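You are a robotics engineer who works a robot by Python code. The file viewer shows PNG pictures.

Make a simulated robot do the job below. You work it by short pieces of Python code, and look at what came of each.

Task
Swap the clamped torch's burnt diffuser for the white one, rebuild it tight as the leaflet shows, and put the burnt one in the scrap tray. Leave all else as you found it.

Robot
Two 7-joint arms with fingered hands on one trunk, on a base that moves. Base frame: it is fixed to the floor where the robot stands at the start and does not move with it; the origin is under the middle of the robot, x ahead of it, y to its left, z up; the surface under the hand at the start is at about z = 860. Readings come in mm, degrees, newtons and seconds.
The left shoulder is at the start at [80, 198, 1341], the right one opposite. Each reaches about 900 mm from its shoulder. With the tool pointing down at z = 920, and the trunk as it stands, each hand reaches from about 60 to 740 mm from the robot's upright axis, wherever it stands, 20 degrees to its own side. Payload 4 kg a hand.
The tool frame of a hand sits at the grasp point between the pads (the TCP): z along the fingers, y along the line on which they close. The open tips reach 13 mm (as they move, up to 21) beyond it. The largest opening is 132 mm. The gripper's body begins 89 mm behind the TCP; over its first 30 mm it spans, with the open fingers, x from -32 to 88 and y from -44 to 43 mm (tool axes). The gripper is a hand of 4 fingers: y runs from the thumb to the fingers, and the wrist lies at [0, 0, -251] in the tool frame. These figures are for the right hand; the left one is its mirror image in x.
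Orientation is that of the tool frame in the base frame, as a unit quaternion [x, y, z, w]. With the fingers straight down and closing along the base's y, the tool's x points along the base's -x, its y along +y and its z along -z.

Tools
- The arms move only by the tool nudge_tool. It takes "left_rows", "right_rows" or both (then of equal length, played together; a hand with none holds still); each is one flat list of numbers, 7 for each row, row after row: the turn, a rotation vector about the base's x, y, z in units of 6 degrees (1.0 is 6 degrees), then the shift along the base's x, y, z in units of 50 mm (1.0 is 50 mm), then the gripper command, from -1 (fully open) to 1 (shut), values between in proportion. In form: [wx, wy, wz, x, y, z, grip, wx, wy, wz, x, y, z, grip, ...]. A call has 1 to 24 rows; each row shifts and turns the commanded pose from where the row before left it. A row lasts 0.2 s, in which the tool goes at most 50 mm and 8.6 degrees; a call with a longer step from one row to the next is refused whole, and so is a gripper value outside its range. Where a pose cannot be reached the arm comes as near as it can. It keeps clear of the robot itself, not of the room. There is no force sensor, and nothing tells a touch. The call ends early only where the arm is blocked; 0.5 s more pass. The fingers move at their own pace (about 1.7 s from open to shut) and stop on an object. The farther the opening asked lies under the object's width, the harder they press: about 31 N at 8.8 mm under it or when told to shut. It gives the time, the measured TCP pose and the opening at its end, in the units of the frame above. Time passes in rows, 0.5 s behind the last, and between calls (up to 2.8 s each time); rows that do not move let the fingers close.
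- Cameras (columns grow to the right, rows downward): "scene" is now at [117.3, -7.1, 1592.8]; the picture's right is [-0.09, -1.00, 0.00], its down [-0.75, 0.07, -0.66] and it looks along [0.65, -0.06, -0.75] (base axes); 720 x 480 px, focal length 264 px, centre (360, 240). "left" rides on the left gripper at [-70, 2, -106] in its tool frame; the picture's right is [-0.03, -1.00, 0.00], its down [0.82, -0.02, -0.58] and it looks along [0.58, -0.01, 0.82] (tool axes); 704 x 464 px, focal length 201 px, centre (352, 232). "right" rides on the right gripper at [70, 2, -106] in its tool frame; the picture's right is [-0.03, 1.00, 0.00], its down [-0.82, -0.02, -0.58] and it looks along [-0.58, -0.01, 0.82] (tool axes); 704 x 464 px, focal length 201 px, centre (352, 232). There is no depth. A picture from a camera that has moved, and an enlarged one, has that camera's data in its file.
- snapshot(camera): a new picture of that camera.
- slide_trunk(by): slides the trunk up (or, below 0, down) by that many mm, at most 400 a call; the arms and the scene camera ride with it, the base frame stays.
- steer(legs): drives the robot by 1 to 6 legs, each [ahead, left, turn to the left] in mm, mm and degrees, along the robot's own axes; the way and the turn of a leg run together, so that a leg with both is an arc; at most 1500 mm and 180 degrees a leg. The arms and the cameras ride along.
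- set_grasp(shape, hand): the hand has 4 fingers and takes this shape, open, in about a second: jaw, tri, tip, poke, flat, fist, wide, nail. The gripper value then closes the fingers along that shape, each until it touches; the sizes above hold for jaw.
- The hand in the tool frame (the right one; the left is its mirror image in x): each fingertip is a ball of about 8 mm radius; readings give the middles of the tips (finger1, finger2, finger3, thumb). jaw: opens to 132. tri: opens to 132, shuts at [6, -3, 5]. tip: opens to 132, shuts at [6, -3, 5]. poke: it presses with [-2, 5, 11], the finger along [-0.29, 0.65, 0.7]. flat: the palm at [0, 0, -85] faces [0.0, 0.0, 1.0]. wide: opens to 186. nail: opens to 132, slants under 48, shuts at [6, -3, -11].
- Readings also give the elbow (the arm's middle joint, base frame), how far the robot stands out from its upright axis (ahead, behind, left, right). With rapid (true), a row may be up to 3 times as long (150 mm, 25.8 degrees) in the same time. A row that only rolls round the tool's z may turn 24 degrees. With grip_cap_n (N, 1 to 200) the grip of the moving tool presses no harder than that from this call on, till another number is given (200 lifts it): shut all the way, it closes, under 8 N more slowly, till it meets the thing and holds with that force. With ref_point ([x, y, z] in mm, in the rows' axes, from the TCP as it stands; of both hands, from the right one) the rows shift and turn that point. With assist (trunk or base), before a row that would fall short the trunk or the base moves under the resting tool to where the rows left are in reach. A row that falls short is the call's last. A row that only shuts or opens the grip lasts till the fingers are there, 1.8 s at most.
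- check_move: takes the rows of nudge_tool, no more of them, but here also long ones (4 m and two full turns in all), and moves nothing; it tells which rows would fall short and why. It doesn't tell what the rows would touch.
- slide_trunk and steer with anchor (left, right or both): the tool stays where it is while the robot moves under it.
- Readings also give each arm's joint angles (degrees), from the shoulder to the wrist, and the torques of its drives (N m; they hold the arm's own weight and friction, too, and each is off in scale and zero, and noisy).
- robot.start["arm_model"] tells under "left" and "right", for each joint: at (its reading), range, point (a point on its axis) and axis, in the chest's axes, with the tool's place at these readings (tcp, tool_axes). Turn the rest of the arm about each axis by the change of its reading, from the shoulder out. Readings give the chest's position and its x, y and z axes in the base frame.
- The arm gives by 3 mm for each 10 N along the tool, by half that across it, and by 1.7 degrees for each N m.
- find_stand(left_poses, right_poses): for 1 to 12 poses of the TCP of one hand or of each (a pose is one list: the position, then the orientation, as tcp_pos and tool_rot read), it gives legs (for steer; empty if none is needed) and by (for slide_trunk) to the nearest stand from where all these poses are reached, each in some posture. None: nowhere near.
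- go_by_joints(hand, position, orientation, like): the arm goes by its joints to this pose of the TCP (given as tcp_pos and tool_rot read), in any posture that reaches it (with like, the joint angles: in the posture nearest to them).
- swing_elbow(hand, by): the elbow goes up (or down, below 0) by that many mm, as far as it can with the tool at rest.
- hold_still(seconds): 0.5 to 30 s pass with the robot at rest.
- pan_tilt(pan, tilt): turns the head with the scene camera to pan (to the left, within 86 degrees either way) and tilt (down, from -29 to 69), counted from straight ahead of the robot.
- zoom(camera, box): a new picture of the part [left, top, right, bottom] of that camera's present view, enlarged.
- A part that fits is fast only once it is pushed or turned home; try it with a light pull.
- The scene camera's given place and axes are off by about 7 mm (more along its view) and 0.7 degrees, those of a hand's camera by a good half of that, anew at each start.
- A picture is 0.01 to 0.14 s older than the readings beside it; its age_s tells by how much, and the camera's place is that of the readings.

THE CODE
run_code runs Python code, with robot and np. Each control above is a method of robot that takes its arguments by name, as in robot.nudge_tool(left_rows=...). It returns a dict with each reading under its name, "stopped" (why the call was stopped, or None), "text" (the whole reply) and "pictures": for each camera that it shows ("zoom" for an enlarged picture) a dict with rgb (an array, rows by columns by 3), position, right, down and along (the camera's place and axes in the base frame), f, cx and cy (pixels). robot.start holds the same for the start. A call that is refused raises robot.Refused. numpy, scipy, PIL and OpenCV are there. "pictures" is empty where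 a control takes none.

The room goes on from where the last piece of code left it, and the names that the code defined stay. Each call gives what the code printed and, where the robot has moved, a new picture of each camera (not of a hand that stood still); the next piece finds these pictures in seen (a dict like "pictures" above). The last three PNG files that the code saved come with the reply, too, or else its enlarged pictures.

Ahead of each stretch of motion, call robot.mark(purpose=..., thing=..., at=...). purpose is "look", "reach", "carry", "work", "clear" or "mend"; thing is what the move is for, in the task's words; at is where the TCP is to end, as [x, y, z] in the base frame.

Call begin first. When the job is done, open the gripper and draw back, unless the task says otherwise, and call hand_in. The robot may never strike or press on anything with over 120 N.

Request:
begin()

```text
The code runs in /workdir/runs/start0.
time_s: 0.0
left_tcp_pos: [453.3, 274.9, 985.7]
left_tool_rot: [0.0, 1.0, 0.001, 0.001]
left_gripper_width: 131.9
left_shape: jaw
left_fingertips: [[-17.8, 74.2, 5.1], [17.6, 74.1, 5.2], [17.9, -74.0, 5.4], [-17.5, -74.8, 3.9]]
left_joint angles: [11.7, -30.0, 93.7, 49.3, 60.3, -148.2, 138.6]
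left_joint torques: [0.79, 8.67, 12.11, 7.21, -0.13, -0.19, -0.1]
left_elbow: [160.6, 213.2, 1155.4]
right_tcp_pos: [626.6, -108.1, 985.7]
right_tool_rot: [0.0, 1.0, 0.0, 0.0]
right_gripper_width: 131.9
right_shape: jaw
right_fingertips: [[18.5, 73.9, 5.0], [-17.8, 74.2, 4.8], [-18.0, -74.5, 5.4], [17.4, -74.1, 4.6]]
right_joint angles: [-9.3, 38.9, 13.7, 63.6, 112.0, 157.1, 31.3]
right_joint torques: [0.81, 17.98, 12.14, 6.16, 0.1, -0.22, 0.08]
right_elbow: [337.8, -154.9, 1137.6]
trunk travel left (down, up): [-750.0, 90.0]
robot x, y, heading: [-0.0, -0.9, -0.1]
stands out: [687.0, 275.0, 358.0, 275.0]
chest position: [3.4, 0.3, 1339.6]
chest axes: [[1.0, 0.0, -0.0026], [0.0, 1.0, -0.0004], [0.0026, 0.0004, 1.0]]
head pan, tilt: [-5.4, 48.8]
at 0 s; pictures: scene, right, left
```

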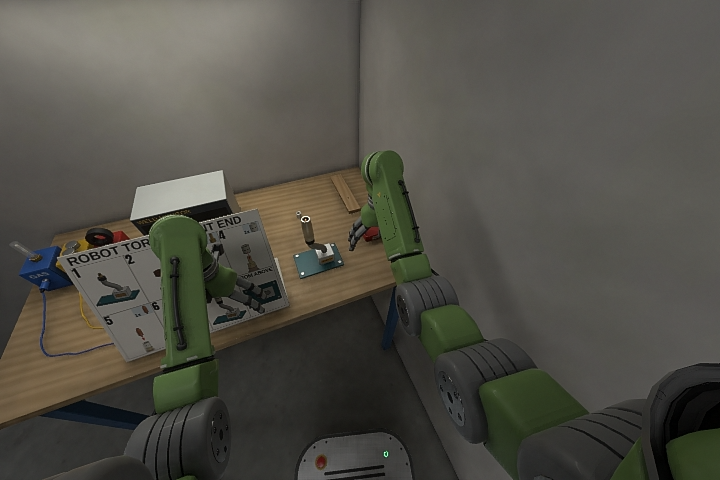

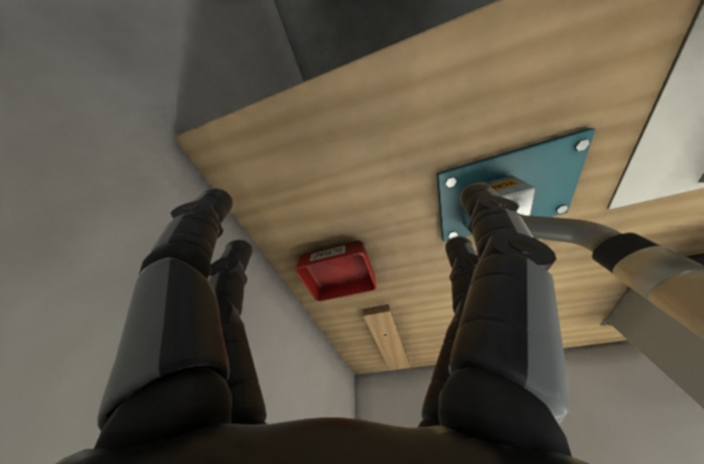

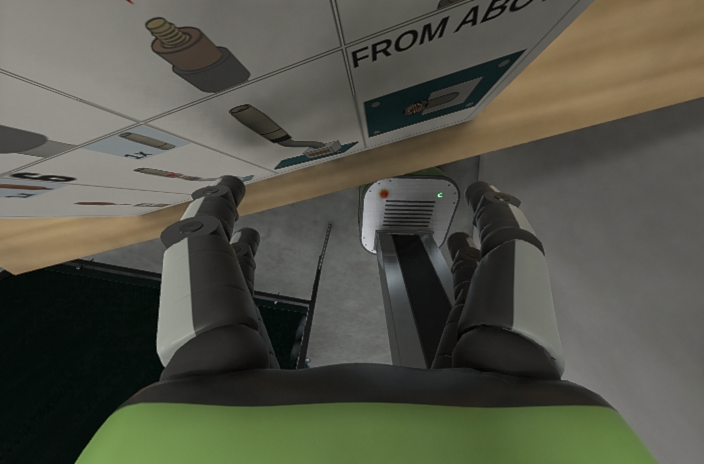

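```python
from PIL import Image
import json
print(robot.start.keys())
for k,v in robot.start['pictures'].items():
    print(k,{a:b for a,b in v.items() if a!='rgb'})
print(robot.start['arm_model'])
r=robot.zoom(camera='scene',box=[40,190,300,370])
r=robot.zoom(camera='scene',box=[270,190,390,290])
r=robot.zoom(camera='scene',box=[0,150,240,310])
```

```text
dict_keys(['stopped', 'text', 'time_s', 'left_tcp_pos', 'left_tool_rot', 'left_gripper_width', 'left_shape', 'left_fingertips', 'left_joint angles', 'left_joint torques', 'left_elbow', 'right_tcp_pos', 'right_tool_rot', 'right_gripper_width', 'right_shape', 'right_fingertips', 'right_joint angles', 'right_joint torques', 'right_elbow', 'trunk travel left (down, up)', 'robot x, y, heading', 'stands out', 'chest position', 'chest axes', 'head pan, tilt', 'pictures', 'arm_model'])
scene {'position': array([ 117.3,   -7.1, 1592.8]), 'right': array([-9.340e-02, -9.956e-01,  7.000e-04]), 'down': array([-0.7506,  0.07  , -0.657 ]), 'along': array([ 0.6541, -0.0619, -0.7539]), 'f': 264.4, 'cx': 360.0, 'cy': 240.0, 'age_s': 0.025}
right {'position': array([ 557. , -107.6, 1093. ]), 'right': array([ 0.0259,  0.9997, -0.001 ]), 'down': array([ 0.8169, -0.0206,  0.5763]), 'along': array([ 0.5761, -0.0157, -0.8172]), 'f': 201.3, 'cx': 352.0, 'cy': 232.0, 'age_s': 0.043}
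left {'position': array([ 522.6,  275.1, 1093. ]), 'right': array([ 0.0239, -0.9997, -0.0016]), 'down': array([-0.8171, -0.0204,  0.5761]), 'along': array([-0.5759, -0.0124, -0.8174]), 'f': 201.3, 'cx': 352.0, 'cy': 232.0, 'age_s': 0.029}
{'left': {'at': [11.73, -30.0, 93.7, 49.33, 60.31, -148.24, 138.61], 'range': [[-107.0, 107.0], [-66.0, 124.0], [-26.0, 95.0], [2.0, 147.0], [-164.0, 164.0], [-164.0, 164.0], [-172.0, 172.0]], 'point': [[76.2, 196.9, 100.5], [76.5, 197.0, 0.4], [-5.3, 179.9, -145.2], [157.8, 213.8, -186.9], [259.6, 234.9, -181.6], [446.3, 273.7, -99.9], [446.8, 273.9, -169.9]], 'axis': [[-0.0026, -0.0004, 1.0], [0.2033, -0.9791, 0.0001], [0.2033, -0.9791, 0.0001], [0.2033, -0.9791, 0.0001], [-0.9, -0.1869, -0.3937], [-0.653, -0.5736, 0.4946], [-0.0066, -0.0022, 1.0]], 'slides': [False, False, False, False, False, False, False], 'tcp': [448.0, 274.3, -351.2], 'tool_axes': [[-1.0, 0.0002, -0.0066], [0.0002, 1.0, 0.0022], [0.0066, 0.0022, -1.0]]}, 'right': {'at': [-9.28, 38.93, 13.74, 63.57, 112.04, 157.11, 31.32], 'range': [[-107.0, 107.0], [-66.0, 124.0], [-26.0, 95.0], [2.0, 147.0], [-164.0, 164.0], [-164.0, 164.0], [-172.0, 172.0]], 'point': [[76.2, -198.1, 100.3], [76.5, -198.1, 0.3], [181.0, -181.0, -130.1], [334.5, -156.0, -202.9], [436.7, -139.3, -191.8], [620.1, -109.3, -99.5], [620.4, -109.3, -169.5]], 'axis': [[0.0026, 0.0004, -1.0], [0.1612, -0.9869, 0.0], [0.1612, -0.9869, 0.0], [0.1612, -0.9869, 0.0], [0.8841, 0.1444, 0.4445], [0.7419, 0.4504, -0.4967], [0.0043, 0.0007, -1.0]], 'slides': [False, False, False, False, False, False, False], 'tcp': [621.2, -109.1, -350.9], 'tool_axes': [[-1.0, 0.0001, -0.0043], [0.0001, 1.0, 0.0007], [0.0043, 0.0007, -1.0]]}}
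at 0 s; pictures: 002_zoom.png, 003_zoom.png, 004_zoom.png
```

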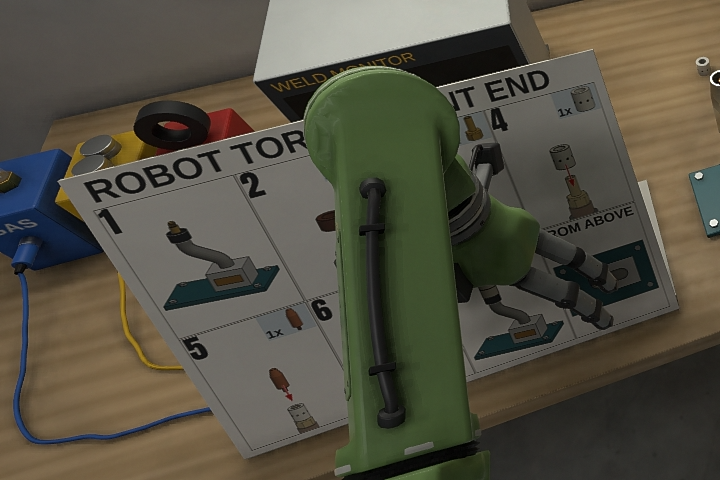

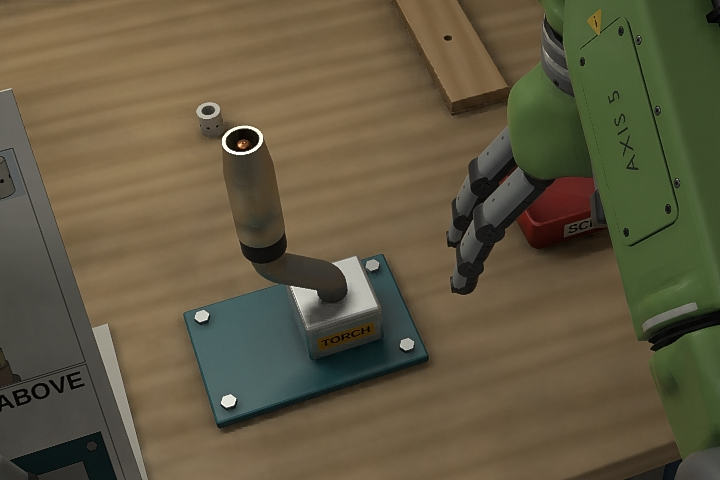

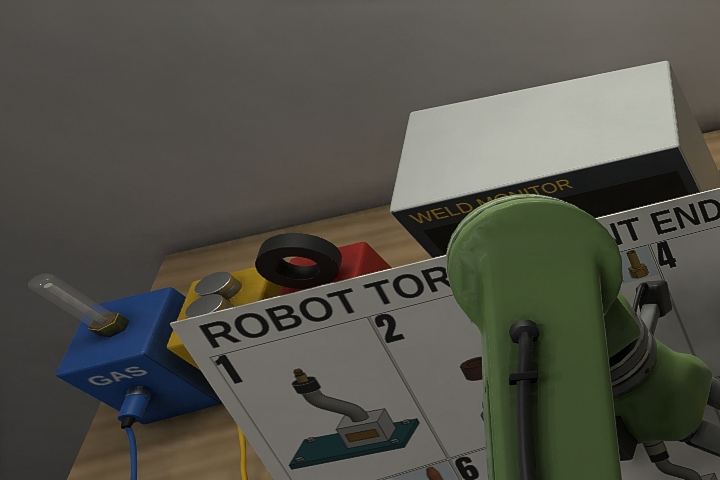

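```python
r=robot.zoom(camera='left',box=[0,0,352,232])
r=robot.zoom(camera='left',box=[300,0,600,200])
r=robot.zoom(camera='scene',box=[280,200,340,280])
```

```text
at 0 s; pictures: 005_zoom.png, 006_zoom.png, 007_zoom.png
```

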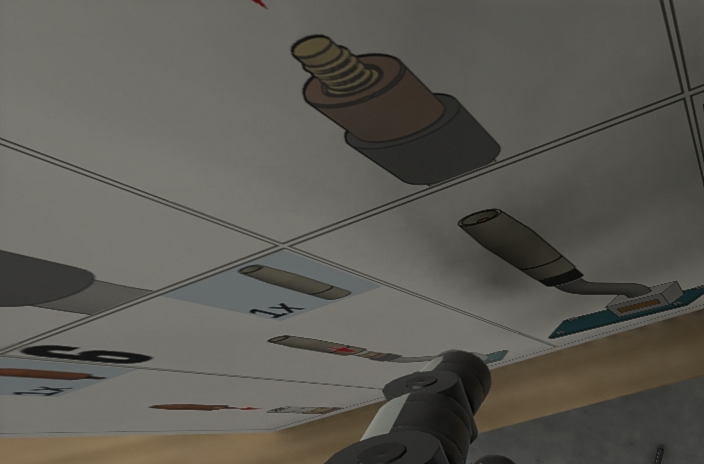

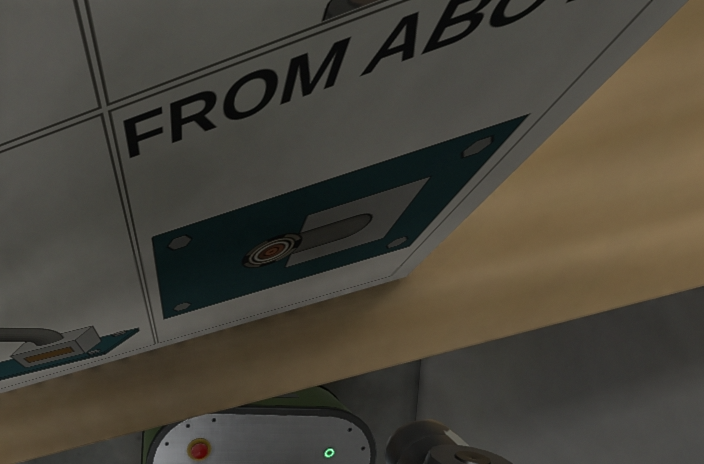

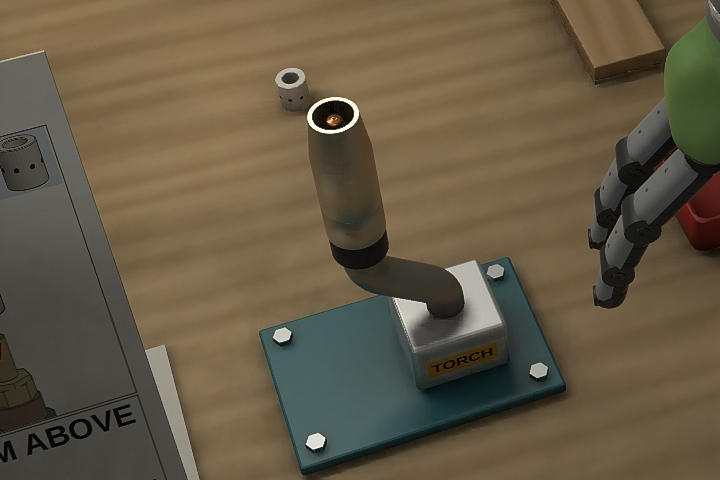

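```python
r=robot.zoom(camera='scene',box=[195,205,315,315])
r=robot.zoom(camera='scene',box=[60,245,180,365])
r=robot.zoom(camera='right',box=[404,100,704,350])
```

```text
at 0 s; pictures: 008_zoom.png, 009_zoom.png, 010_zoom.png
```

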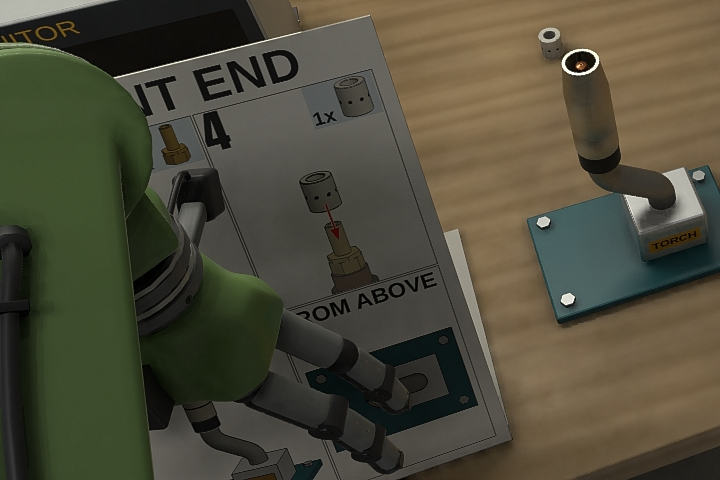

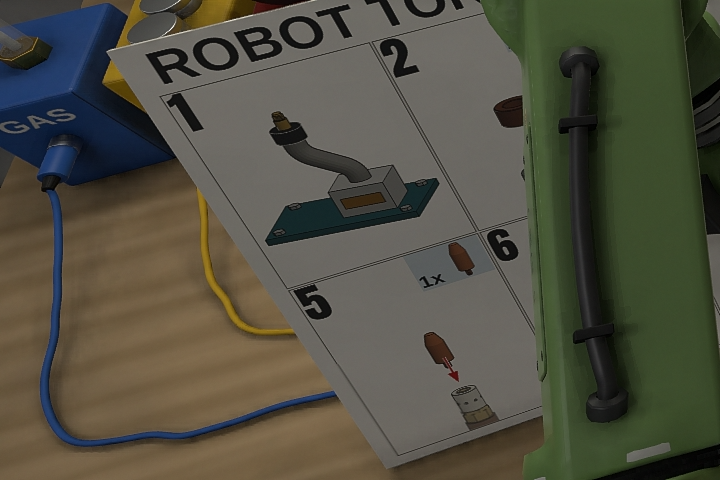

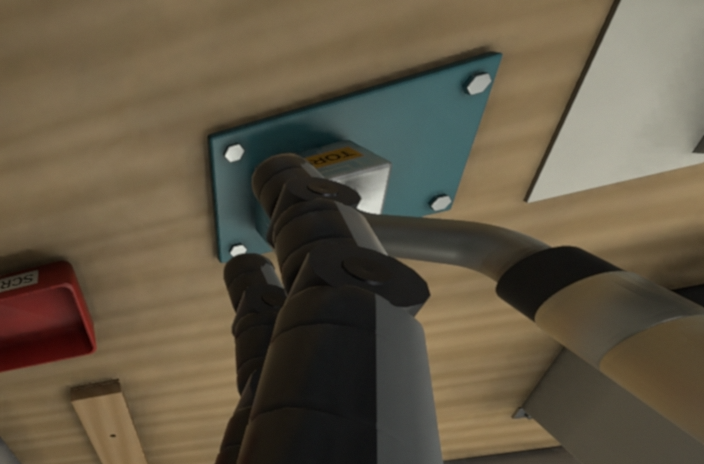

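```python
import numpy as np, cv2
from scipy.spatial.transform import Rotation as Rot
from PIL import Image
np.set_printoptions(precision=2,suppress=True,linewidth=150)
def ray(c,u,v):
    d=np.array(c['along'])+np.array(c['right'])*(u-c['cx'])/c['f']+np.array(c['down'])*(v-c['cy'])/c['f']
    return np.array(c['position'],float),d/np.linalg.norm(d)
def onz(c,u,v,z):
    p,d=ray(c,u,v); return p+d*(z-p[2])/d[2]
def proj(c,P):
    q=np.array(P,float)-np.array(c['position']); z=q@np.array(c['along'])
    return np.array([c['cx']+c['f']*(q@np.array(c['right']))/z, c['cy']+c['f']*(q@np.array(c['down']))/z])
def tri(*obs):
    A=np.zeros((3,3));b=np.zeros(3);L=[]
    for c,u,v in obs:
        p,d=ray(c,u,v);M=np.eye(3)-np.outer(d,d);A+=M;b+=M@p;L.append((p,M))
    X=np.linalg.solve(A,b)
    return X,[round(float(np.linalg.norm(M@(X-p))),2) for p,M in L]
def Z(cam,box):
    return robot.zoom(camera=cam,box=[int(round(b)) for b in box])['pictures']['zoom']
def save(c,name,gain=1.0):
    a=c['rgb'] if isinstance(c,dict) else c
    Image.fromarray(np.clip(a.astype(float)*gain,0,255).astype(np.uint8)).save(name)
zs=Z('scene',[270,200,390,280])
zr=Z('right',[404,100,704,350])
print({a:b for a,b in zs.items() if a!='rgb'}, zs['rgb'].shape)
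print({a:b for a,b in zr.items() if a!='rgb'}, zr['rgb'].shape)
zb=Z('right',[280,220,440,380])
```

```text
{'position': array([ 117.3,   -7.1, 1592.8]), 'right': array([-0.09, -1.  ,  0.  ]), 'down': array([-0.75,  0.07, -0.66]), 'along': array([ 0.65, -0.06, -0.75]), 'f': 1586.2, 'cx': 540.0, 'cy': 240.0, 'age_s': 0.025} (480, 720, 3)
{'position': array([ 557. , -107.6, 1093. ]), 'right': array([ 0.03,  1.  , -0.  ]), 'down': array([ 0.82, -0.02,  0.58]), 'along': array([ 0.58, -0.02, -0.82]), 'f': 373.6, 'cx': 50.7, 'cy': 245.0, 'age_s': 0.043} (464, 704, 3)
at 0 s; pictures: 011_zoom.png, 012_zoom.png, 013_zoom.png
```

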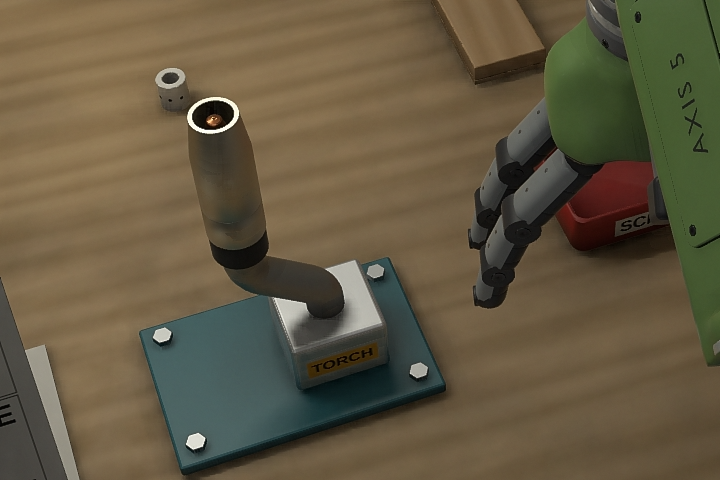

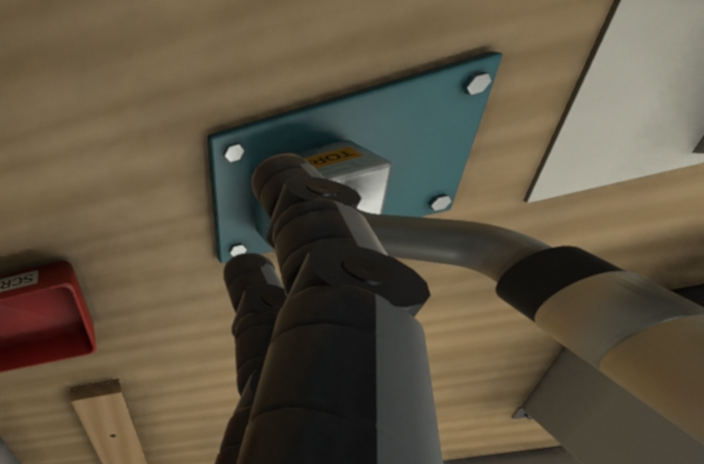

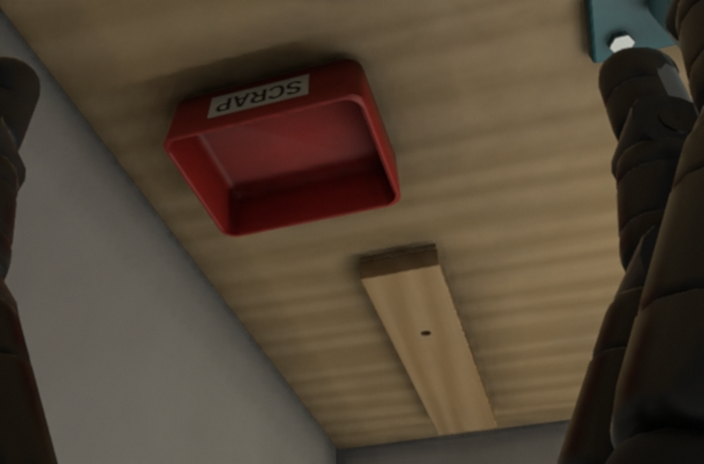

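```python
for n,a,b in [('NL',(196,441),(479,83)),('FL',(162,336),(441,203)),('NR',(419,371),(234,152)),('FR',(375,271),(238,250))]:
    print(n,tri((zs,*a),(zr,*b)))
print('plate corner NL',tri((zs,183,469),(zr,501,53)))
print('board near corners',tri((zs,474,66),(zr,121,392)),tri((zs,544,50),(zr,71,400)))
print('collar bottom-ish',tri((zs,239,250),(zr,558,284)))
print('diffuser',onz(zs,174,100,860),onz(zs,170,77,880))
for z in (1000,1020,1040,1060,1080):
    print(z,onz(zs,213,114,z),proj(robot.start['pictures']['right'],onz(zs,213,114,z)))
S0=robot.start['pictures']['scene']
for p in [(256,209),(57,257),(128,361),(288,304),(396,283),(0,428),(358,169)]:
    print(p,onz(S0,*p,860))
```

```text
NL (array([611.99, 131.4 , 872.12]), [3.45, 3.45])
FL (array([689.26, 155.81, 869.31]), [2.44, 2.44])
NR (array([651.57,   8.66, 866.3 ]), [4.05, 4.05])
FR (array([733.2 ,  33.42, 860.4 ]), [3.17, 3.17])
plate corner NL (array([597.63, 138.26, 867.8 ]), [3.38, 3.38])
board near corners (array([925.78, -39.05, 850.02]), [1.84, 1.84]) (array([940.05, -91.25, 848.79]), [4.32, 4.32])
collar bottom-ish (array([661.97,  96.71, 976.26]), [1.65, 1.65])
diffuser [898.34 163.08 860.  ] [899.11 162.28 880.  ]
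1000 [ 736.39  109.28 1000.  ] [605.49 333.23]
1020 [ 715.5   105.35 1020.  ] [647.99 345.21]
1040 [ 694.61  101.42 1040.  ] [710.66 362.87]
1060 [ 673.73   97.5  1060.  ] [812.35 391.53]
1080 [ 652.84   93.57 1080.  ] [1005.91  446.07]
(256, 209) [960.16 340.83 860.  ]
(57, 257) [772.8  989.24 860.  ]
(128, 361) [389.92 578.85 860.  ]
(288, 304) [516.83 174.4  860.  ]
(396, 283) [ 559.46 -165.53  860.  ]
(0, 428) [265.75 798.53 860.  ]
(358, 169) [1204.    -99.95  860.  ]
at 0 s; pictures: none, as the robot has not moved
```

```python
R0=robot.start['pictures']['right'];L0=robot.start['pictures']['left']
print('table corner near right',onz(R0,176,133,860),'edge',onz(R0,500,0,860),'far right',onz(R0,355,374,860))
print('left cam edge',onz(L0,0,270,860),onz(L0,704,97,860), onz(L0,480,155,860))
print('scene edge',onz(S0,200,355,860),onz(S0,300,320,860),onz(S0,380,292,860))
for p in [(166,143),(360,93),(400,200),(228,236)]:
    print('tray rim',onz(zb,*p,890))
print('hole',onz(zb,426,333,872))
z1=Z('scene',[60,290,240,410])
z2=Z('scene',[110,300,170,340])
z3=Z('scene',[230,215,275,275])
z4=Z('scene',[330,270,450,390])
save(z2,'a.png',1.8);save(z3,'b.png',1.8);save(S0,'c.png',2.2)
```

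```text
table corner near right [ 589.14 -293.96  860.  ] edge [502.55   9.21 860.  ] far right [1211.  -116.3  860. ]
left cam edge [267.78 846.78 860.  ] [525.28 -62.23 860.  ] [466.94 131.49 860.  ]
scene edge [387.96 395.22 860.  ] [461.98 135.34 860.  ] [ 531.73 -109.54  860.  ]
tray rim [ 762.92 -192.89  890.  ]
tray rim [733.05 -98.07 890.  ]
tray rim [808.48 -76.44 890.  ]
tray rim [ 837.09 -171.76  890.  ]
hole [978.65 -48.33 872.  ]
at 0 s; pictures: a.png, b.png, c.png
```

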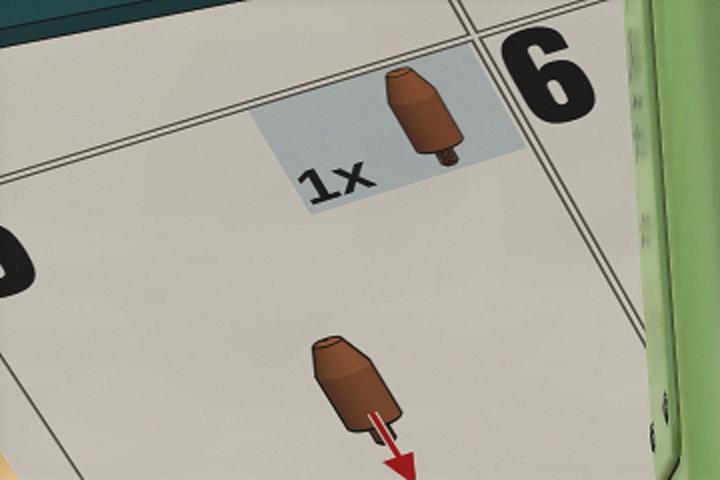

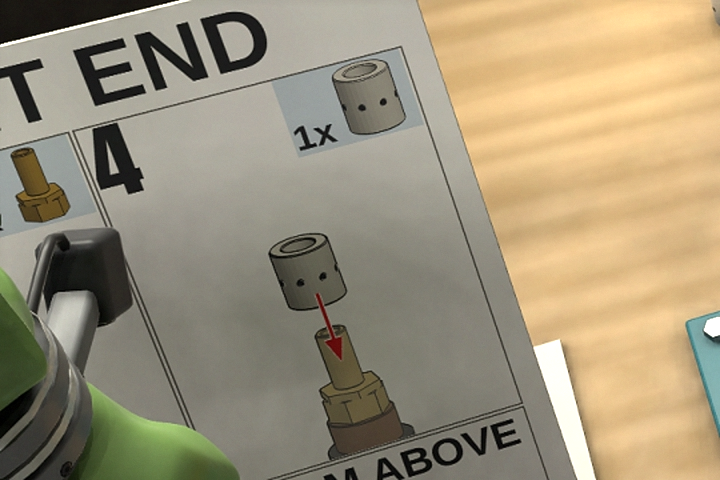

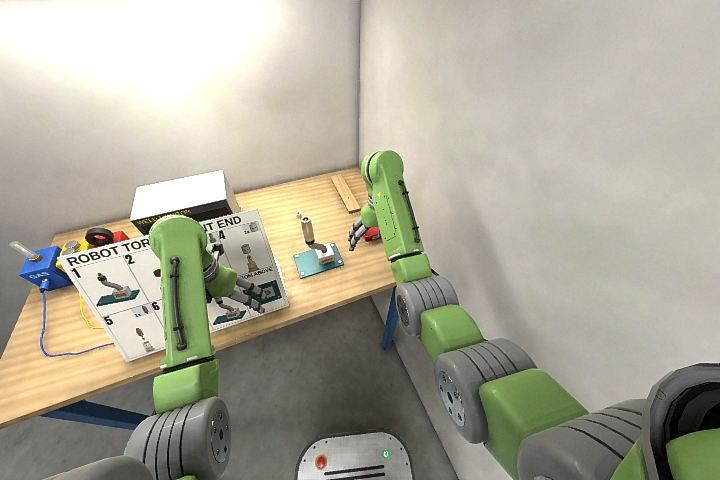

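```python
AM=robot.start['arm_model']
def fk(hand,q):
    m=AM[hand];R=np.eye(3);t=np.zeros(3);pts=[]
    for i in range(7):
        p=np.array(m['point'][i]);a=np.array(m['axis'][i]);a=a/np.linalg.norm(a)
        pts.append(R@p+t)
        Ri=Rot.from_rotvec(a*np.radians(q[i]-m['at'][i])).as_matrix()
        t=R@(p-Ri@p)+t;R=R@Ri
    return R@np.array(m['tcp'])+t,R@np.array(m['tool_axes']).T,np.array(pts)
from scipy.optimize import least_squares
def ik(hand,P,Rm,q0=None,margin=1.0):
    m=AM[hand];lo=np.array(m['range'])[:,0]+margin;hi=np.array(m['range'])[:,1]-margin
    q0=np.clip(np.array(m['at'] if q0 is None else q0,float),lo+1e-3,hi-1e-3)
    def f(q):
        p,R,_=fk(hand,q)
        return np.r_[p-P,Rot.from_matrix(R@Rm.T).as_rotvec()*300,(q-q0)*1e-3]
    s=least_squares(f,q0,bounds=(lo,hi))
    return s.x,np.linalg.norm(f(s.x)[:6])
RD=np.diag([-1.,1,-1])
def Rz(a): return Rot.from_euler('z',a,degrees=True).as_matrix()
def Ry(a): return Rot.from_euler('y',a,degrees=True).as_matrix()
# highest / farthest TCP (chest frame), tool straight down, by distance from shoulder
for d in (360,380,400,420,440,460,480,500,540,580,600,620,640):
    ok=[]
    for z in np.arange(-700,-100,10):
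        q,e=ik('right',np.array([76.4+d,-198.1,z]),RD)
        if e<1: ok.append(z)
    print(d,(min(ok)+1340,max(ok)+1340) if ok else None)
def quat(R): return [round(float(x),5) for x in Rot.from_matrix(R).as_quat()]
print(robot.find_stand(right_poses=[[665,96,1015]+quat(Rz(16)@RD),[665,96,1100]+quat(Rz(16)@RD),[898,163,872]+quat(Rz(16)@RD),[785,-135,900]+quat(Rz(16)@RD)],left_poses=[[665,96,1075]+quat(RD)])['text'])
```

```text
360 (np.int64(640), np.int64(1010))
380 (np.int64(640), np.int64(1010))
400 (np.int64(640), np.int64(1030))
420 (np.int64(640), np.int64(1040))
440 (np.int64(640), np.int64(1060))
460 (np.int64(640), np.int64(1090))
480 (np.int64(660), np.int64(1130))
500 (np.int64(680), np.int64(1150))
540 (np.int64(740), np.int64(1180))
580 (np.int64(800), np.int64(1230))
600 (np.int64(850), np.int64(1230))
620 (np.int64(900), np.int64(1230))
640 (np.int64(990), np.int64(1190))
legs: None
by: None
at 0 s; pictures: scene
```

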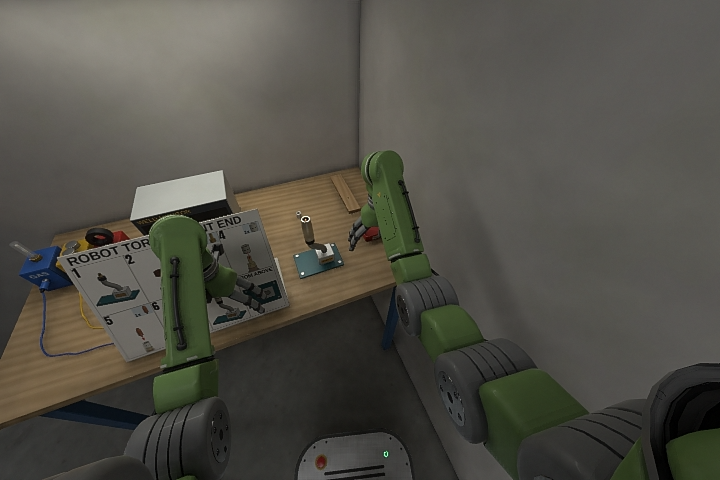

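```python
TH=15.9
Fv=np.array([np.cos(np.radians(TH)),np.sin(np.radians(TH)),0]);Lv=np.array([-Fv[1],Fv[0],0]);Zv=np.array([0,0,1.])
def fl(P): return np.array([P@Fv,P@Lv,P[2]])
def W(f,l,z): return f*Fv+l*Lv+z*Zv
def onplane(c,u,v,n,d0):
    p,d=ray(c,u,v);return p+d*(d0-p@n)/(d@n)
br=onz(S0,288,305,862);bl=onz(S0,128,361,862)
print('leaflet bottom',fl(br),fl(bl))
print('leaflet top',fl(onplane(S0,257,209,Lv,br@Lv)),fl(onplane(S0,58,257,Lv,bl@Lv)))
print('foot sheet',fl(onz(S0,277,258,862)))
print('leg',fl(onz(S0,387,348,0)))
for z in (1000,1050):
  print('monitor',z,[fl(onz(S0,*p,z)) for p in [(223,171),(227,197),(131,220)]])
print('base',[onz(S0,*p,250) for p in [(298,470),(412,470),(355,432)]])
for d in (150,200,250,280,300,320,340):
    ok=[]
    for z in np.arange(-500,-250,10):
        q,e=ik('left',np.array([76.4+d,197,z]),RD)
        if e<1: ok.append(z)
    print(d,(int(min(ok)+1340),int(max(ok)+1340)) if ok else None)
z=Z('scene',[300,300,480,420]);save(z,'a.png',2.5)
```

```text
leaflet bottom [540.36  26.61 862.  ] [532.43 448.55 862.  ]
leaflet top [ 704.52   26.61 1111.81] [ 678.05  448.55 1132.07]
foot sheet [731.2   27.27 862.  ]
leg [ 559.72 -385.51    0.  ]
monitor 1000 [array([1111.1 ,  136.92, 1000.  ]), array([ 943.01,  131.04, 1000.  ]), array([ 934.54,  421.76, 1000.  ])]
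monitor 1050 [array([1026.74,  122.08, 1050.  ]), array([ 872.82,  116.7 , 1050.  ]), array([ 865.07,  382.9 , 1050.  ])]
base [array([140.66, 228.37, 250.  ]), array([  99.86, -206.52,  250.  ]), array([238.16,   1.36, 250.  ])]
150 (840, 950)
200 (840, 970)
250 (840, 1000)
280 (840, 990)
300 (840, 990)
320 (840, 990)
340 (840, 1000)
at 0 s; pictures: a.png
```

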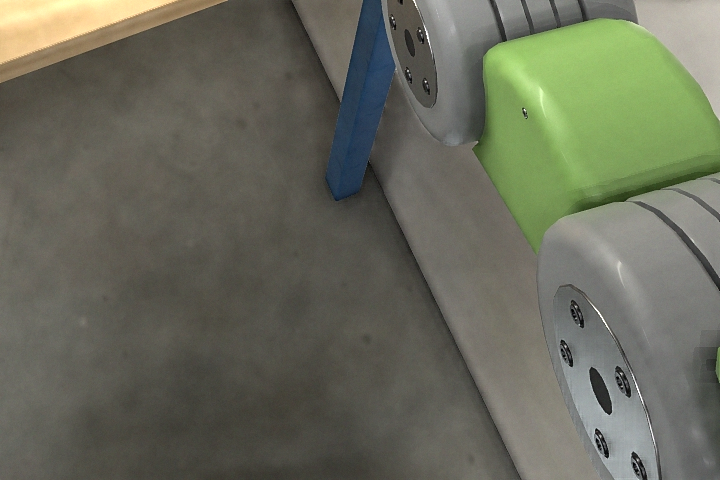

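```python
print('wall',fl(onz(z,372,165,0)),fl(onz(z,520,480,0)))
LOG=[]
def brief(r,hands=('left','right')):
    global last
    last=r;LOG.append({k:v for k,v in r.items() if k!='pictures'})
    print('t',r['time_s'],'stopped',r['stopped'],'trunk',r.get('trunk travel left (down, up)'),'base',r.get('robot x, y, heading'))
    for h in hands:
        if h+'_tcp_pos' not in r: continue
        R=Rot.from_quat(r[h+'_tool_rot']).as_matrix()
        e=Rot.from_matrix(R@RD.T).as_euler('ZYX',degrees=True)
        print(h,r[h+'_tcp_pos'],'yaw,pitch,roll',e,'w',r[h+'_gripper_width'],'\n   tips',r[h+'_fingertips'],'\n   q',r[h+'_joint angles'],'\n   tau',r[h+'_joint torques'])
robot.mark(purpose='reach',thing='torch',at=[665,96,1015])
r=robot.set_grasp(shape='tri',hand='left');print(r['text'])
r=robot.slide_trunk(by=90,anchor='both');brief(r)
```

```text
wall [ 582.54 -435.83    0.  ] [ 160.83 -436.34    0.  ]
time_s: 0.9
left_tcp_pos: [453.3, 274.4, 986.0]
left_tool_rot: [0.0, 1.0, 0.0, 0.0]
left_gripper_width: 131.9
left_shape: tri
left_fingertips: [[-17.8, 74.2, 5.1], [17.6, 74.1, 5.2], [17.9, -74.0, 5.4], [-17.5, -74.8, 3.9]]
left_joint angles: [11.7, -30.0, 93.8, 49.1, 60.4, -148.3, 138.7]
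left_joint torques: [0.59, 8.72, 12.02, 7.34, -0.15, -0.15, -0.09]
left_elbow: [160.6, 213.2, 1155.4]
right_tcp_pos: [626.6, -107.8, 985.5]
right_tool_rot: [0.0, 1.0, 0.0, 0.0]
right_gripper_width: 131.9
right_shape: jaw
right_fingertips: [[18.5, 73.9, 5.0], [-17.8, 74.2, 4.8], [-18.0, -74.5, 5.4], [17.4, -74.1, 4.6]]
right_joint angles: [-9.3, 39.0, 13.7, 63.5, 112.0, 157.1, 31.4]
right_joint torques: [0.38, 17.67, 12.53, 6.34, 0.05, -0.21, 0.1]
right_elbow: [337.8, -154.9, 1137.6]
trunk travel left (down, up): [-750.0, 90.0]
robot x, y, heading: [-0.0, -0.9, -0.1]
stands out: [687.0, 275.0, 358.0, 275.0]
chest position: [3.4, 0.3, 1339.6]
chest axes: [[1.0, 0.0, -0.0026], [0.0, 1.0, -0.0004], [0.0026, 0.0004, 1.0]]
head pan, tilt: [-5.4, 48.8]
t 5.0 stopped None trunk [-840.0, 0.0] base [-0.0, -0.9, -0.1]
left [453.4, 274.8, 985.8] yaw,pitch,roll [0.   0.   0.11] w 131.9 
   tips [[-17.8, 74.2, 5.1], [17.6, 74.1, 5.2], [17.9, -74.0, 5.4], [-17.5, -74.8, 3.9]] 
   q [11.7, -28.4, 80.0, 54.0, 49.3, -133.5, 127.6] 
   tau [0.67, 8.02, 11.73, 7.58, -0.08, -0.21, -0.07]
right [626.6, -108.0, 985.7] yaw,pitch,roll [0. 0. 0.] w 131.9 
   tips [[18.5, 73.9, 5.0], [-17.8, 74.2, 4.8], [-18.0, -74.5, 5.4], [17.4, -74.1, 4.6]] 
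   q [-9.3, 34.7, 14.6, 55.5, 131.3, 132.5, 50.7] 
   tau [0.85, 16.99, 12.4, 6.72, 0.17, -0.27, 0.02]
at 5 s; pictures: scene
```

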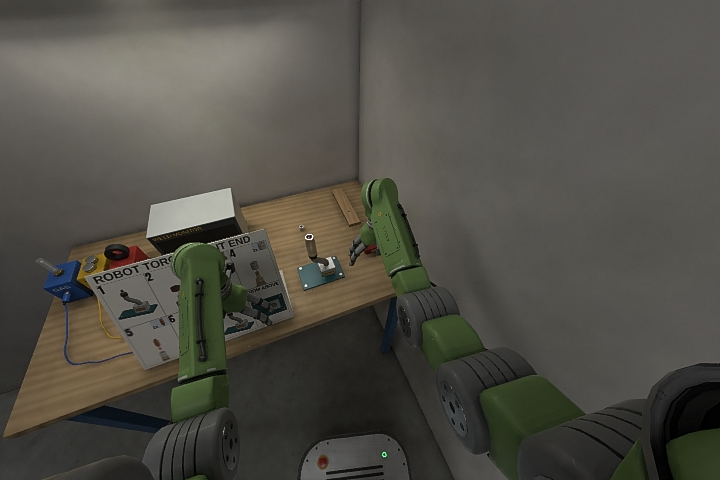

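```python
zs2=Z('scene',[275,215,365,295])
tgt=W(260,-118,0);hd=21.0
v=Rz(-hd/2)@(tgt-np.array([0,-0.9,0]))/np.sinc(np.radians(hd/2)/np.pi)
print(tgt,v)
robot.mark(purpose='reach',thing='torch',at=[626.6,-108,985.7])
r=robot.steer(legs=[[float(v[0]),float(v[1]),hd]],anchor='both');brief(r);print(r['text'][-600:])
r=robot.pan_tilt(pan=0,tilt=60)
```

```text
[282.38 -42.26   0.  ] [271.63 -92.64   0.  ]
t 7.2 stopped None trunk [-825.0, 15.0] base [48.9, -12.9, 4.2]
left [450.6, 275.8, 986.0] yaw,pitch,roll [ 0.11 -0.11 -0.  ] w 131.9 
   tips [[-17.8, 74.2, 5.1], [17.6, 74.1, 5.2], [17.9, -74.0, 5.4], [-17.5, -74.8, 3.9]] 
   q [10.8, -37.9, 82.8, 61.0, 49.7, -134.0, 124.9] 
   tau [0.85, 6.42, 11.84, 7.69, -0.12, -0.21, -0.09]
right [625.2, -106.4, 985.5] yaw,pitch,roll [0.34 0.23 0.12] w 131.9 
   tips [[18.5, 73.9, 5.0], [-17.8, 74.2, 4.8], [-18.0, -74.5, 5.4], [17.4, -74.1, 4.6]] 
   q [-7.6, 17.7, 26.1, 68.0, 121.6, 145.9, 42.8] 
   tau [0.51, 14.02, 12.09, 6.69, 0.03, -0.11, 0.04]
r_width: 131.9
right_shape: jaw
right_fingertips: [[18.5, 73.9, 5.0], [-17.8, 74.2, 4.8], [-18.0, -74.5, 5.4], [17.4, -74.1, 4.6]]
right_joint angles: [-7.6, 17.7, 26.1, 68.0, 121.6, 145.9, 42.8]
right_joint torques: [0.51, 14.02, 12.09, 6.69, 0.03, -0.11, 0.04]
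right_elbow: [333.4, -166.7, 1159.3]
trunk travel left (down, up): [-825.0, 15.0]
robot x, y, heading: [48.9, -12.9, 4.2]
stands out: [630.0, 275.0, 347.0, 275.0]
chest position: [52.2, -15.0, 1415.4]
chest axes: [[0.9975, 0.0706, -0.0026], [-0.0706, 0.9975, -0.0003], [0.0026, 0.0004, 1.0]]
head pan, tilt: [-5.4, 48.8]
cut short: leg 1
at 8 s; pictures: scene, 024_zoom.png
```

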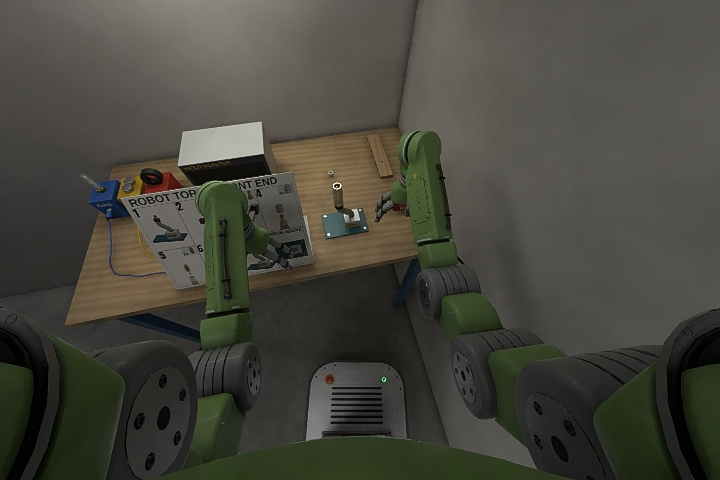

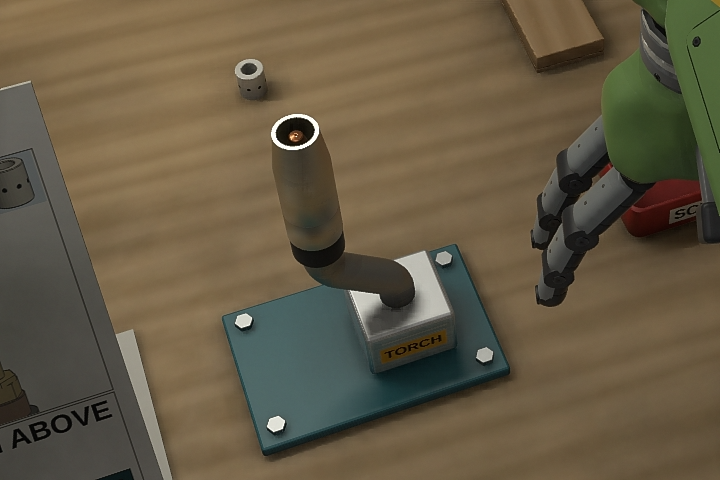

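```python
def pose(hand,r=None):
    r=r or last
    return np.array(r[hand+'_tcp_pos'],float),Rot.from_quat(r[hand+'_tool_rot']).as_matrix()
def rows_to(P0,R0,P1,R1,g0,g1=None,n=None,step=45,ang=8):
    g1=g0 if g1 is None else g1
    rv=Rot.from_matrix(R1@R0.T).as_rotvec(degrees=True);d=np.array(P1,float)-P0
    if n is None: n=max(1,int(np.ceil(max(np.linalg.norm(d)/step,np.linalg.norm(rv)/ang))))
    return [list(rv/n/6)+list(d/n/50)+[g0+(g1-g0)*(i+1)/n] for i in range(n)]
def flat(rows): return [float(x) for r in rows for x in r]
b=np.array(last['robot x, y, heading'])
def rel_after(P,R,tb,th):
    Rr=Rz(b[2])@Rz(-th)
    return np.array([b[0],b[1],0])+Rr@(P-tb),Rr@R
for h in ('left','right'):
    P,R=pose(h);P1,R1=rel_after(P,R,tgt,hd)
    print(h,P,P1)
    print(robot.check_move(**{h+'_rows':flat(rows_to(P,R,P1,R1,-1,n=12))})['text'])
```

```text
left [450.6 275.8 986. ] [301.87 242.96 986.  ]
left hand would fall short: row 9, 10, 11, 12 (row 9: the arm would meet the robot's body; short by 13.0 mm and 1.0 degrees; no clear posture reaches the last pose from here; it does with the base 71.0 mm ahead and 71.0 to the left; it does with the tool turned by [4.0, 14.0, 0.0] degrees about the base axes; with assist the robot looks for a place from which the rows are in reach)
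left fingertips at the last pose, as now bent (base frame): [[340.0, 309.0, 982.0], [305.0, 320.0, 982.0], [262.0, 178.0, 982.0], [297.0, 168.0, 982.0]]
right [ 625.2 -106.4  985.5] [ 358.55 -173.39  985.5 ]
every row is in reach
right fingertips at the last pose, as now bent (base frame): [[361.0, -98.0, 983.0], [396.0, -108.0, 983.0], [354.0, -250.0, 982.0], [319.0, -240.0, 982.0]]
at 8 s; pictures: scene
```

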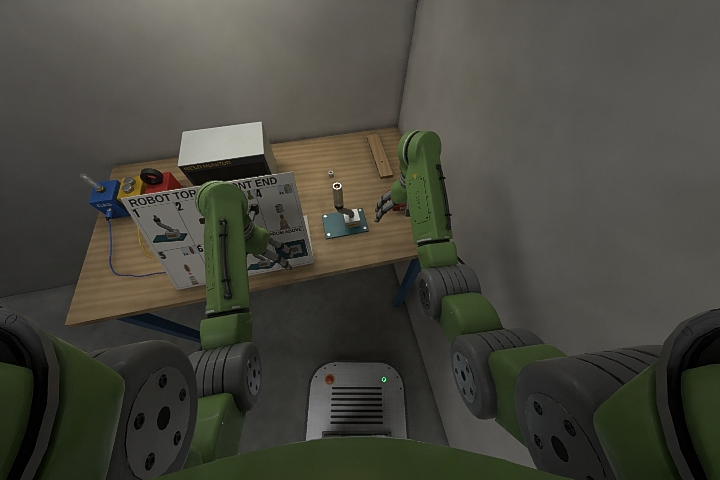

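```python
P,R=pose('left')
for cand in [(590,60,1060),(590,30,1060),(580,40,1050)]:
    P1,R1=rel_after(W(*cand),Rz(16)@RD,tgt,hd)
    print(cand,P1)
    print(robot.check_move(left_rows=flat(rows_to(P,R,P1,R1,-1,0.3,n=6)))['text'][:400])
```

```text
(590, 60, 1060) [ 381.66  159.89 1060.  ]
every row is in reach
left fingertips at the last pose, as now bent (base frame): [[400.0, 234.0, 1056.0], [364.0, 234.0, 1056.0], [362.0, 86.0, 1056.0], [398.0, 86.0, 1056.0]]
(590, 30, 1060) [ 381.18  129.9  1060.  ]
every row is in reach
left fingertips at the last pose, as now bent (base frame): [[399.0, 204.0, 1056.0], [363.0, 204.0, 1056.0], [361.0, 56.0, 1056.0], [397.0, 56.0, 1056.0]]
(580, 40, 1050) [ 371.34  140.05 1050.  ]
every row is in reach
left fingertips at the last pose, as now bent (base frame): [[390.0, 214.0, 1046.0], [354.0, 215.0, 1046.0], [351.0, 67.0, 1046.0], [387.0, 66.0, 1046.0]]
at 8 s; pictures: scene
```

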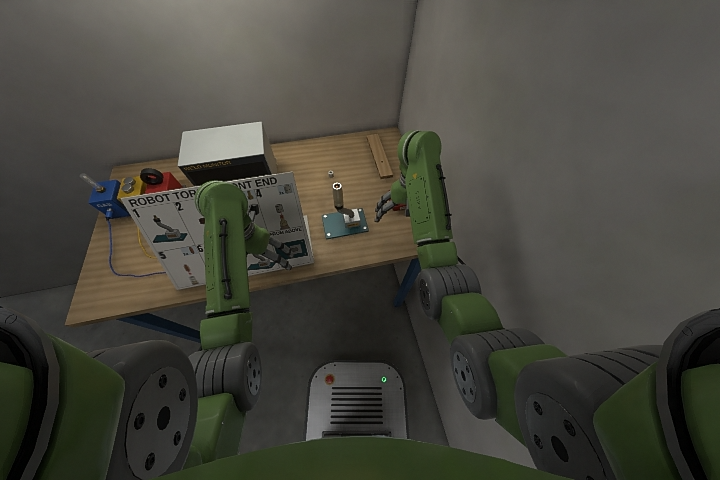

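```python
def yawrows(P0,P1,dyaw,g0,g1,n):
    d=(np.array(P1,float)-P0)/n
    return [[0,0,dyaw/n/6]+list(d/50)+[g0+(g1-g0)*(i+1)/n] for i in range(n)]
P,R=pose('left')
P1,_=rel_after(W(585,70,1058),RD,tgt,hd)
rows=yawrows(P,P1,-240,-1,0.1,14)
c=robot.check_move(left_rows=flat(rows));print(c['text'][:300])
if 'every row' in c['text']:
    robot.mark(purpose='reach',thing='contact tip of the torch',at=[float(x) for x in P1])
    r=robot.nudge_tool(left_rows=flat(rows),rapid=True);brief(r)
    save(r['pictures']['scene'],'a.png',1.8)
    z=Z('scene',[120,165,320,298]);save(z,'b.png',1.8)
```

```text
every row is in reach
left fingertips at the last pose, as now bent (base frame): [[303.0, 148.0, 1054.0], [321.0, 117.0, 1053.0], [449.0, 191.0, 1053.0], [431.0, 222.0, 1053.0]]
t 11.7 stopped None trunk [-825.0, 15.0] base [49.0, -12.9, 4.2]
left [376.0, 171.5, 1058.7] yaw,pitch,roll [120.25  -0.16  -0.04] w 57.0 
   tips [[-18.1, 35.0, 4.8], [17.9, 35.0, 4.9], [18.6, -35.3, 5.0], [-17.6, -37.4, 5.4]] 
   q [-7.9, -56.4, 85.3, 89.5, 75.0, -165.0, -70.8] 
   tau [1.18, 3.55, 10.13, 6.84, -0.08, -0.17, -0.03]
right [625.0, -106.9, 986.4] yaw,pitch,roll [0.34 0.11 0.11] w 131.9 
   tips [[18.5, 73.9, 5.0], [-17.8, 74.2, 4.8], [-18.0, -74.5, 5.4], [17.4, -74.1, 4.6]] 
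   q [-7.6, 18.6, 23.9, 69.1, 121.9, 145.6, 43.1] 
   tau [0.65, 14.8, 11.66, 6.26, 0.13, -0.24, 0.1]
Traceback (most recent call last):
  File "code13", line 12, in <module>
    save(r['pictures']['scene'],'a.png',1.8)
         ~~~~~~~~~~~~~^^^^^^^^^
KeyError: 'scene'
at 12 s; pictures: scene, left
```

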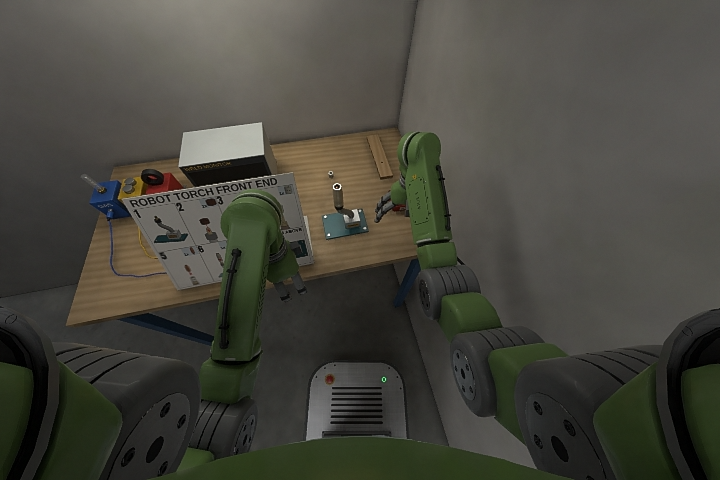

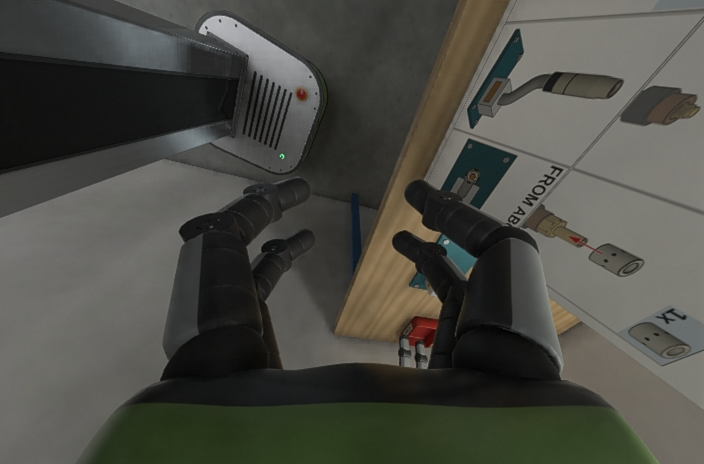

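```python
z=Z('scene',[120,170,300,290]);save(z,'a.png',1.8)
z=Z('scene',[170,200,260,290]);save(z,'b.png',1.8)
z=Z('left',[440,0,704,300]);save(np.rot90(z['rgb'],1),'c.png',1.8)
zs3=Z('scene',[300,160,390,245])
```

```text
at 12 s; pictures: a.png, b.png, c.png
```

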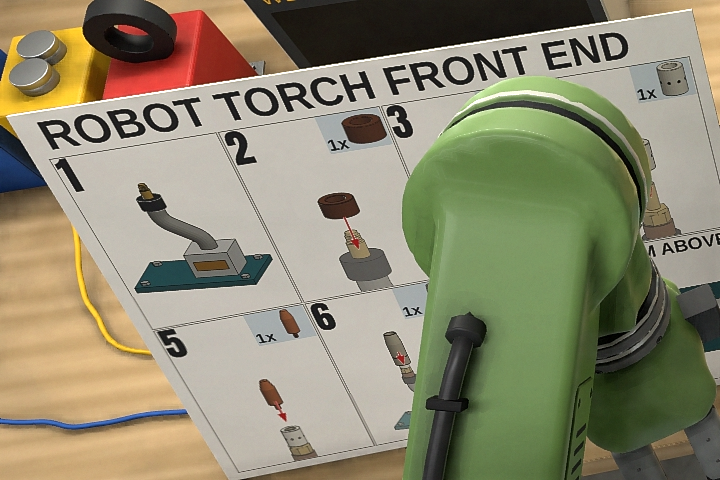

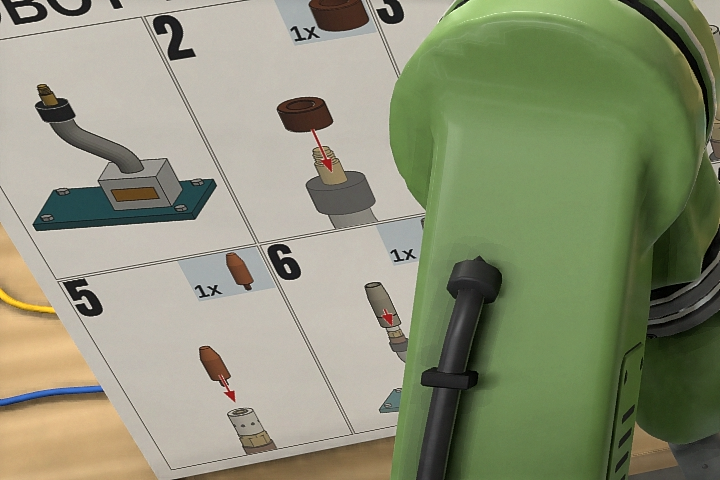

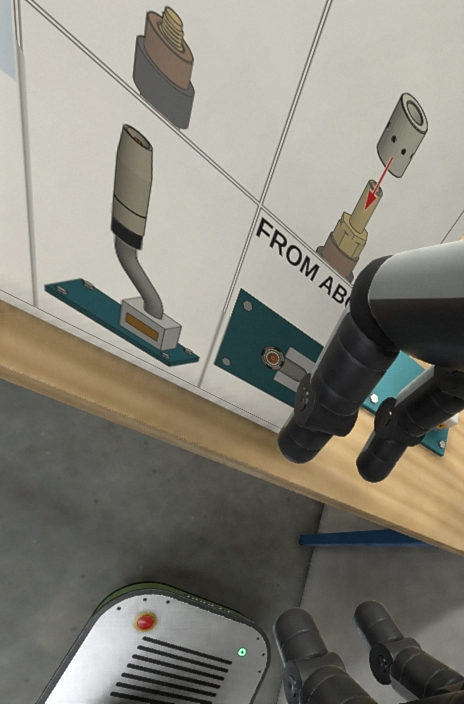

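```python
b=np.array(last['robot x, y, heading']);dh=hd-b[2]
v=Rz(-b[2]-dh/2)@(tgt-np.array([b[0],b[1],0]))/np.sinc(np.radians(dh/2)/np.pi)
print(v,dh)
robot.mark(purpose='reach',thing='torch',at=[625,-107,986])
r=robot.steer(legs=[[float(v[0]),float(v[1]),float(dh)]],anchor='right');brief(r);print(r['text'][-200:])
```

```text
[222.15 -79.85   0.  ] 16.8
t 17.1 stopped None trunk [-829.0, 11.0] base [281.2, -46.6, 20.5]
left [536.2, 225.8, 1059.0] yaw,pitch,roll [136.67  -0.19  -0.17] w 59.4 
   tips [[-18.3, 37.3, 4.6], [17.9, 38.7, 5.6], [16.9, -36.8, 4.9], [-18.1, -38.7, 5.3]] 
   q [-7.9, -56.4, 85.6, 89.1, 75.0, -165.0, -70.9] 
   tau [0.7, 3.27, 9.69, 7.21, -0.17, -0.2, -0.11]
right [619.4, -109.1, 986.4] yaw,pitch,roll [ 0.34  0.11 -0.11] w 131.9 
   tips [[18.5, 73.9, 5.0], [-17.8, 74.2, 4.8], [-18.0, -74.5, 5.4], [17.4, -74.1, 4.6]] 
   q [-4.7, -41.6, 44.1, 115.6, 105.4, 164.3, 40.5] 
   tau [0.57, 1.15, 8.03, 5.87, 0.08, -0.18, 0.08]
]
stands out: [412.0, 275.0, 276.0, 275.0]
chest position: [277.2, -45.4, 1420.2]
chest axes: [[0.9361, 0.3517, -0.0003], [-0.3517, 0.9361, -0.0002], [0.0002, 0.0003, 1.0]]
head pan, tilt: [0.0, 60.0]
at 17 s; pictures: scene, right, left
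```

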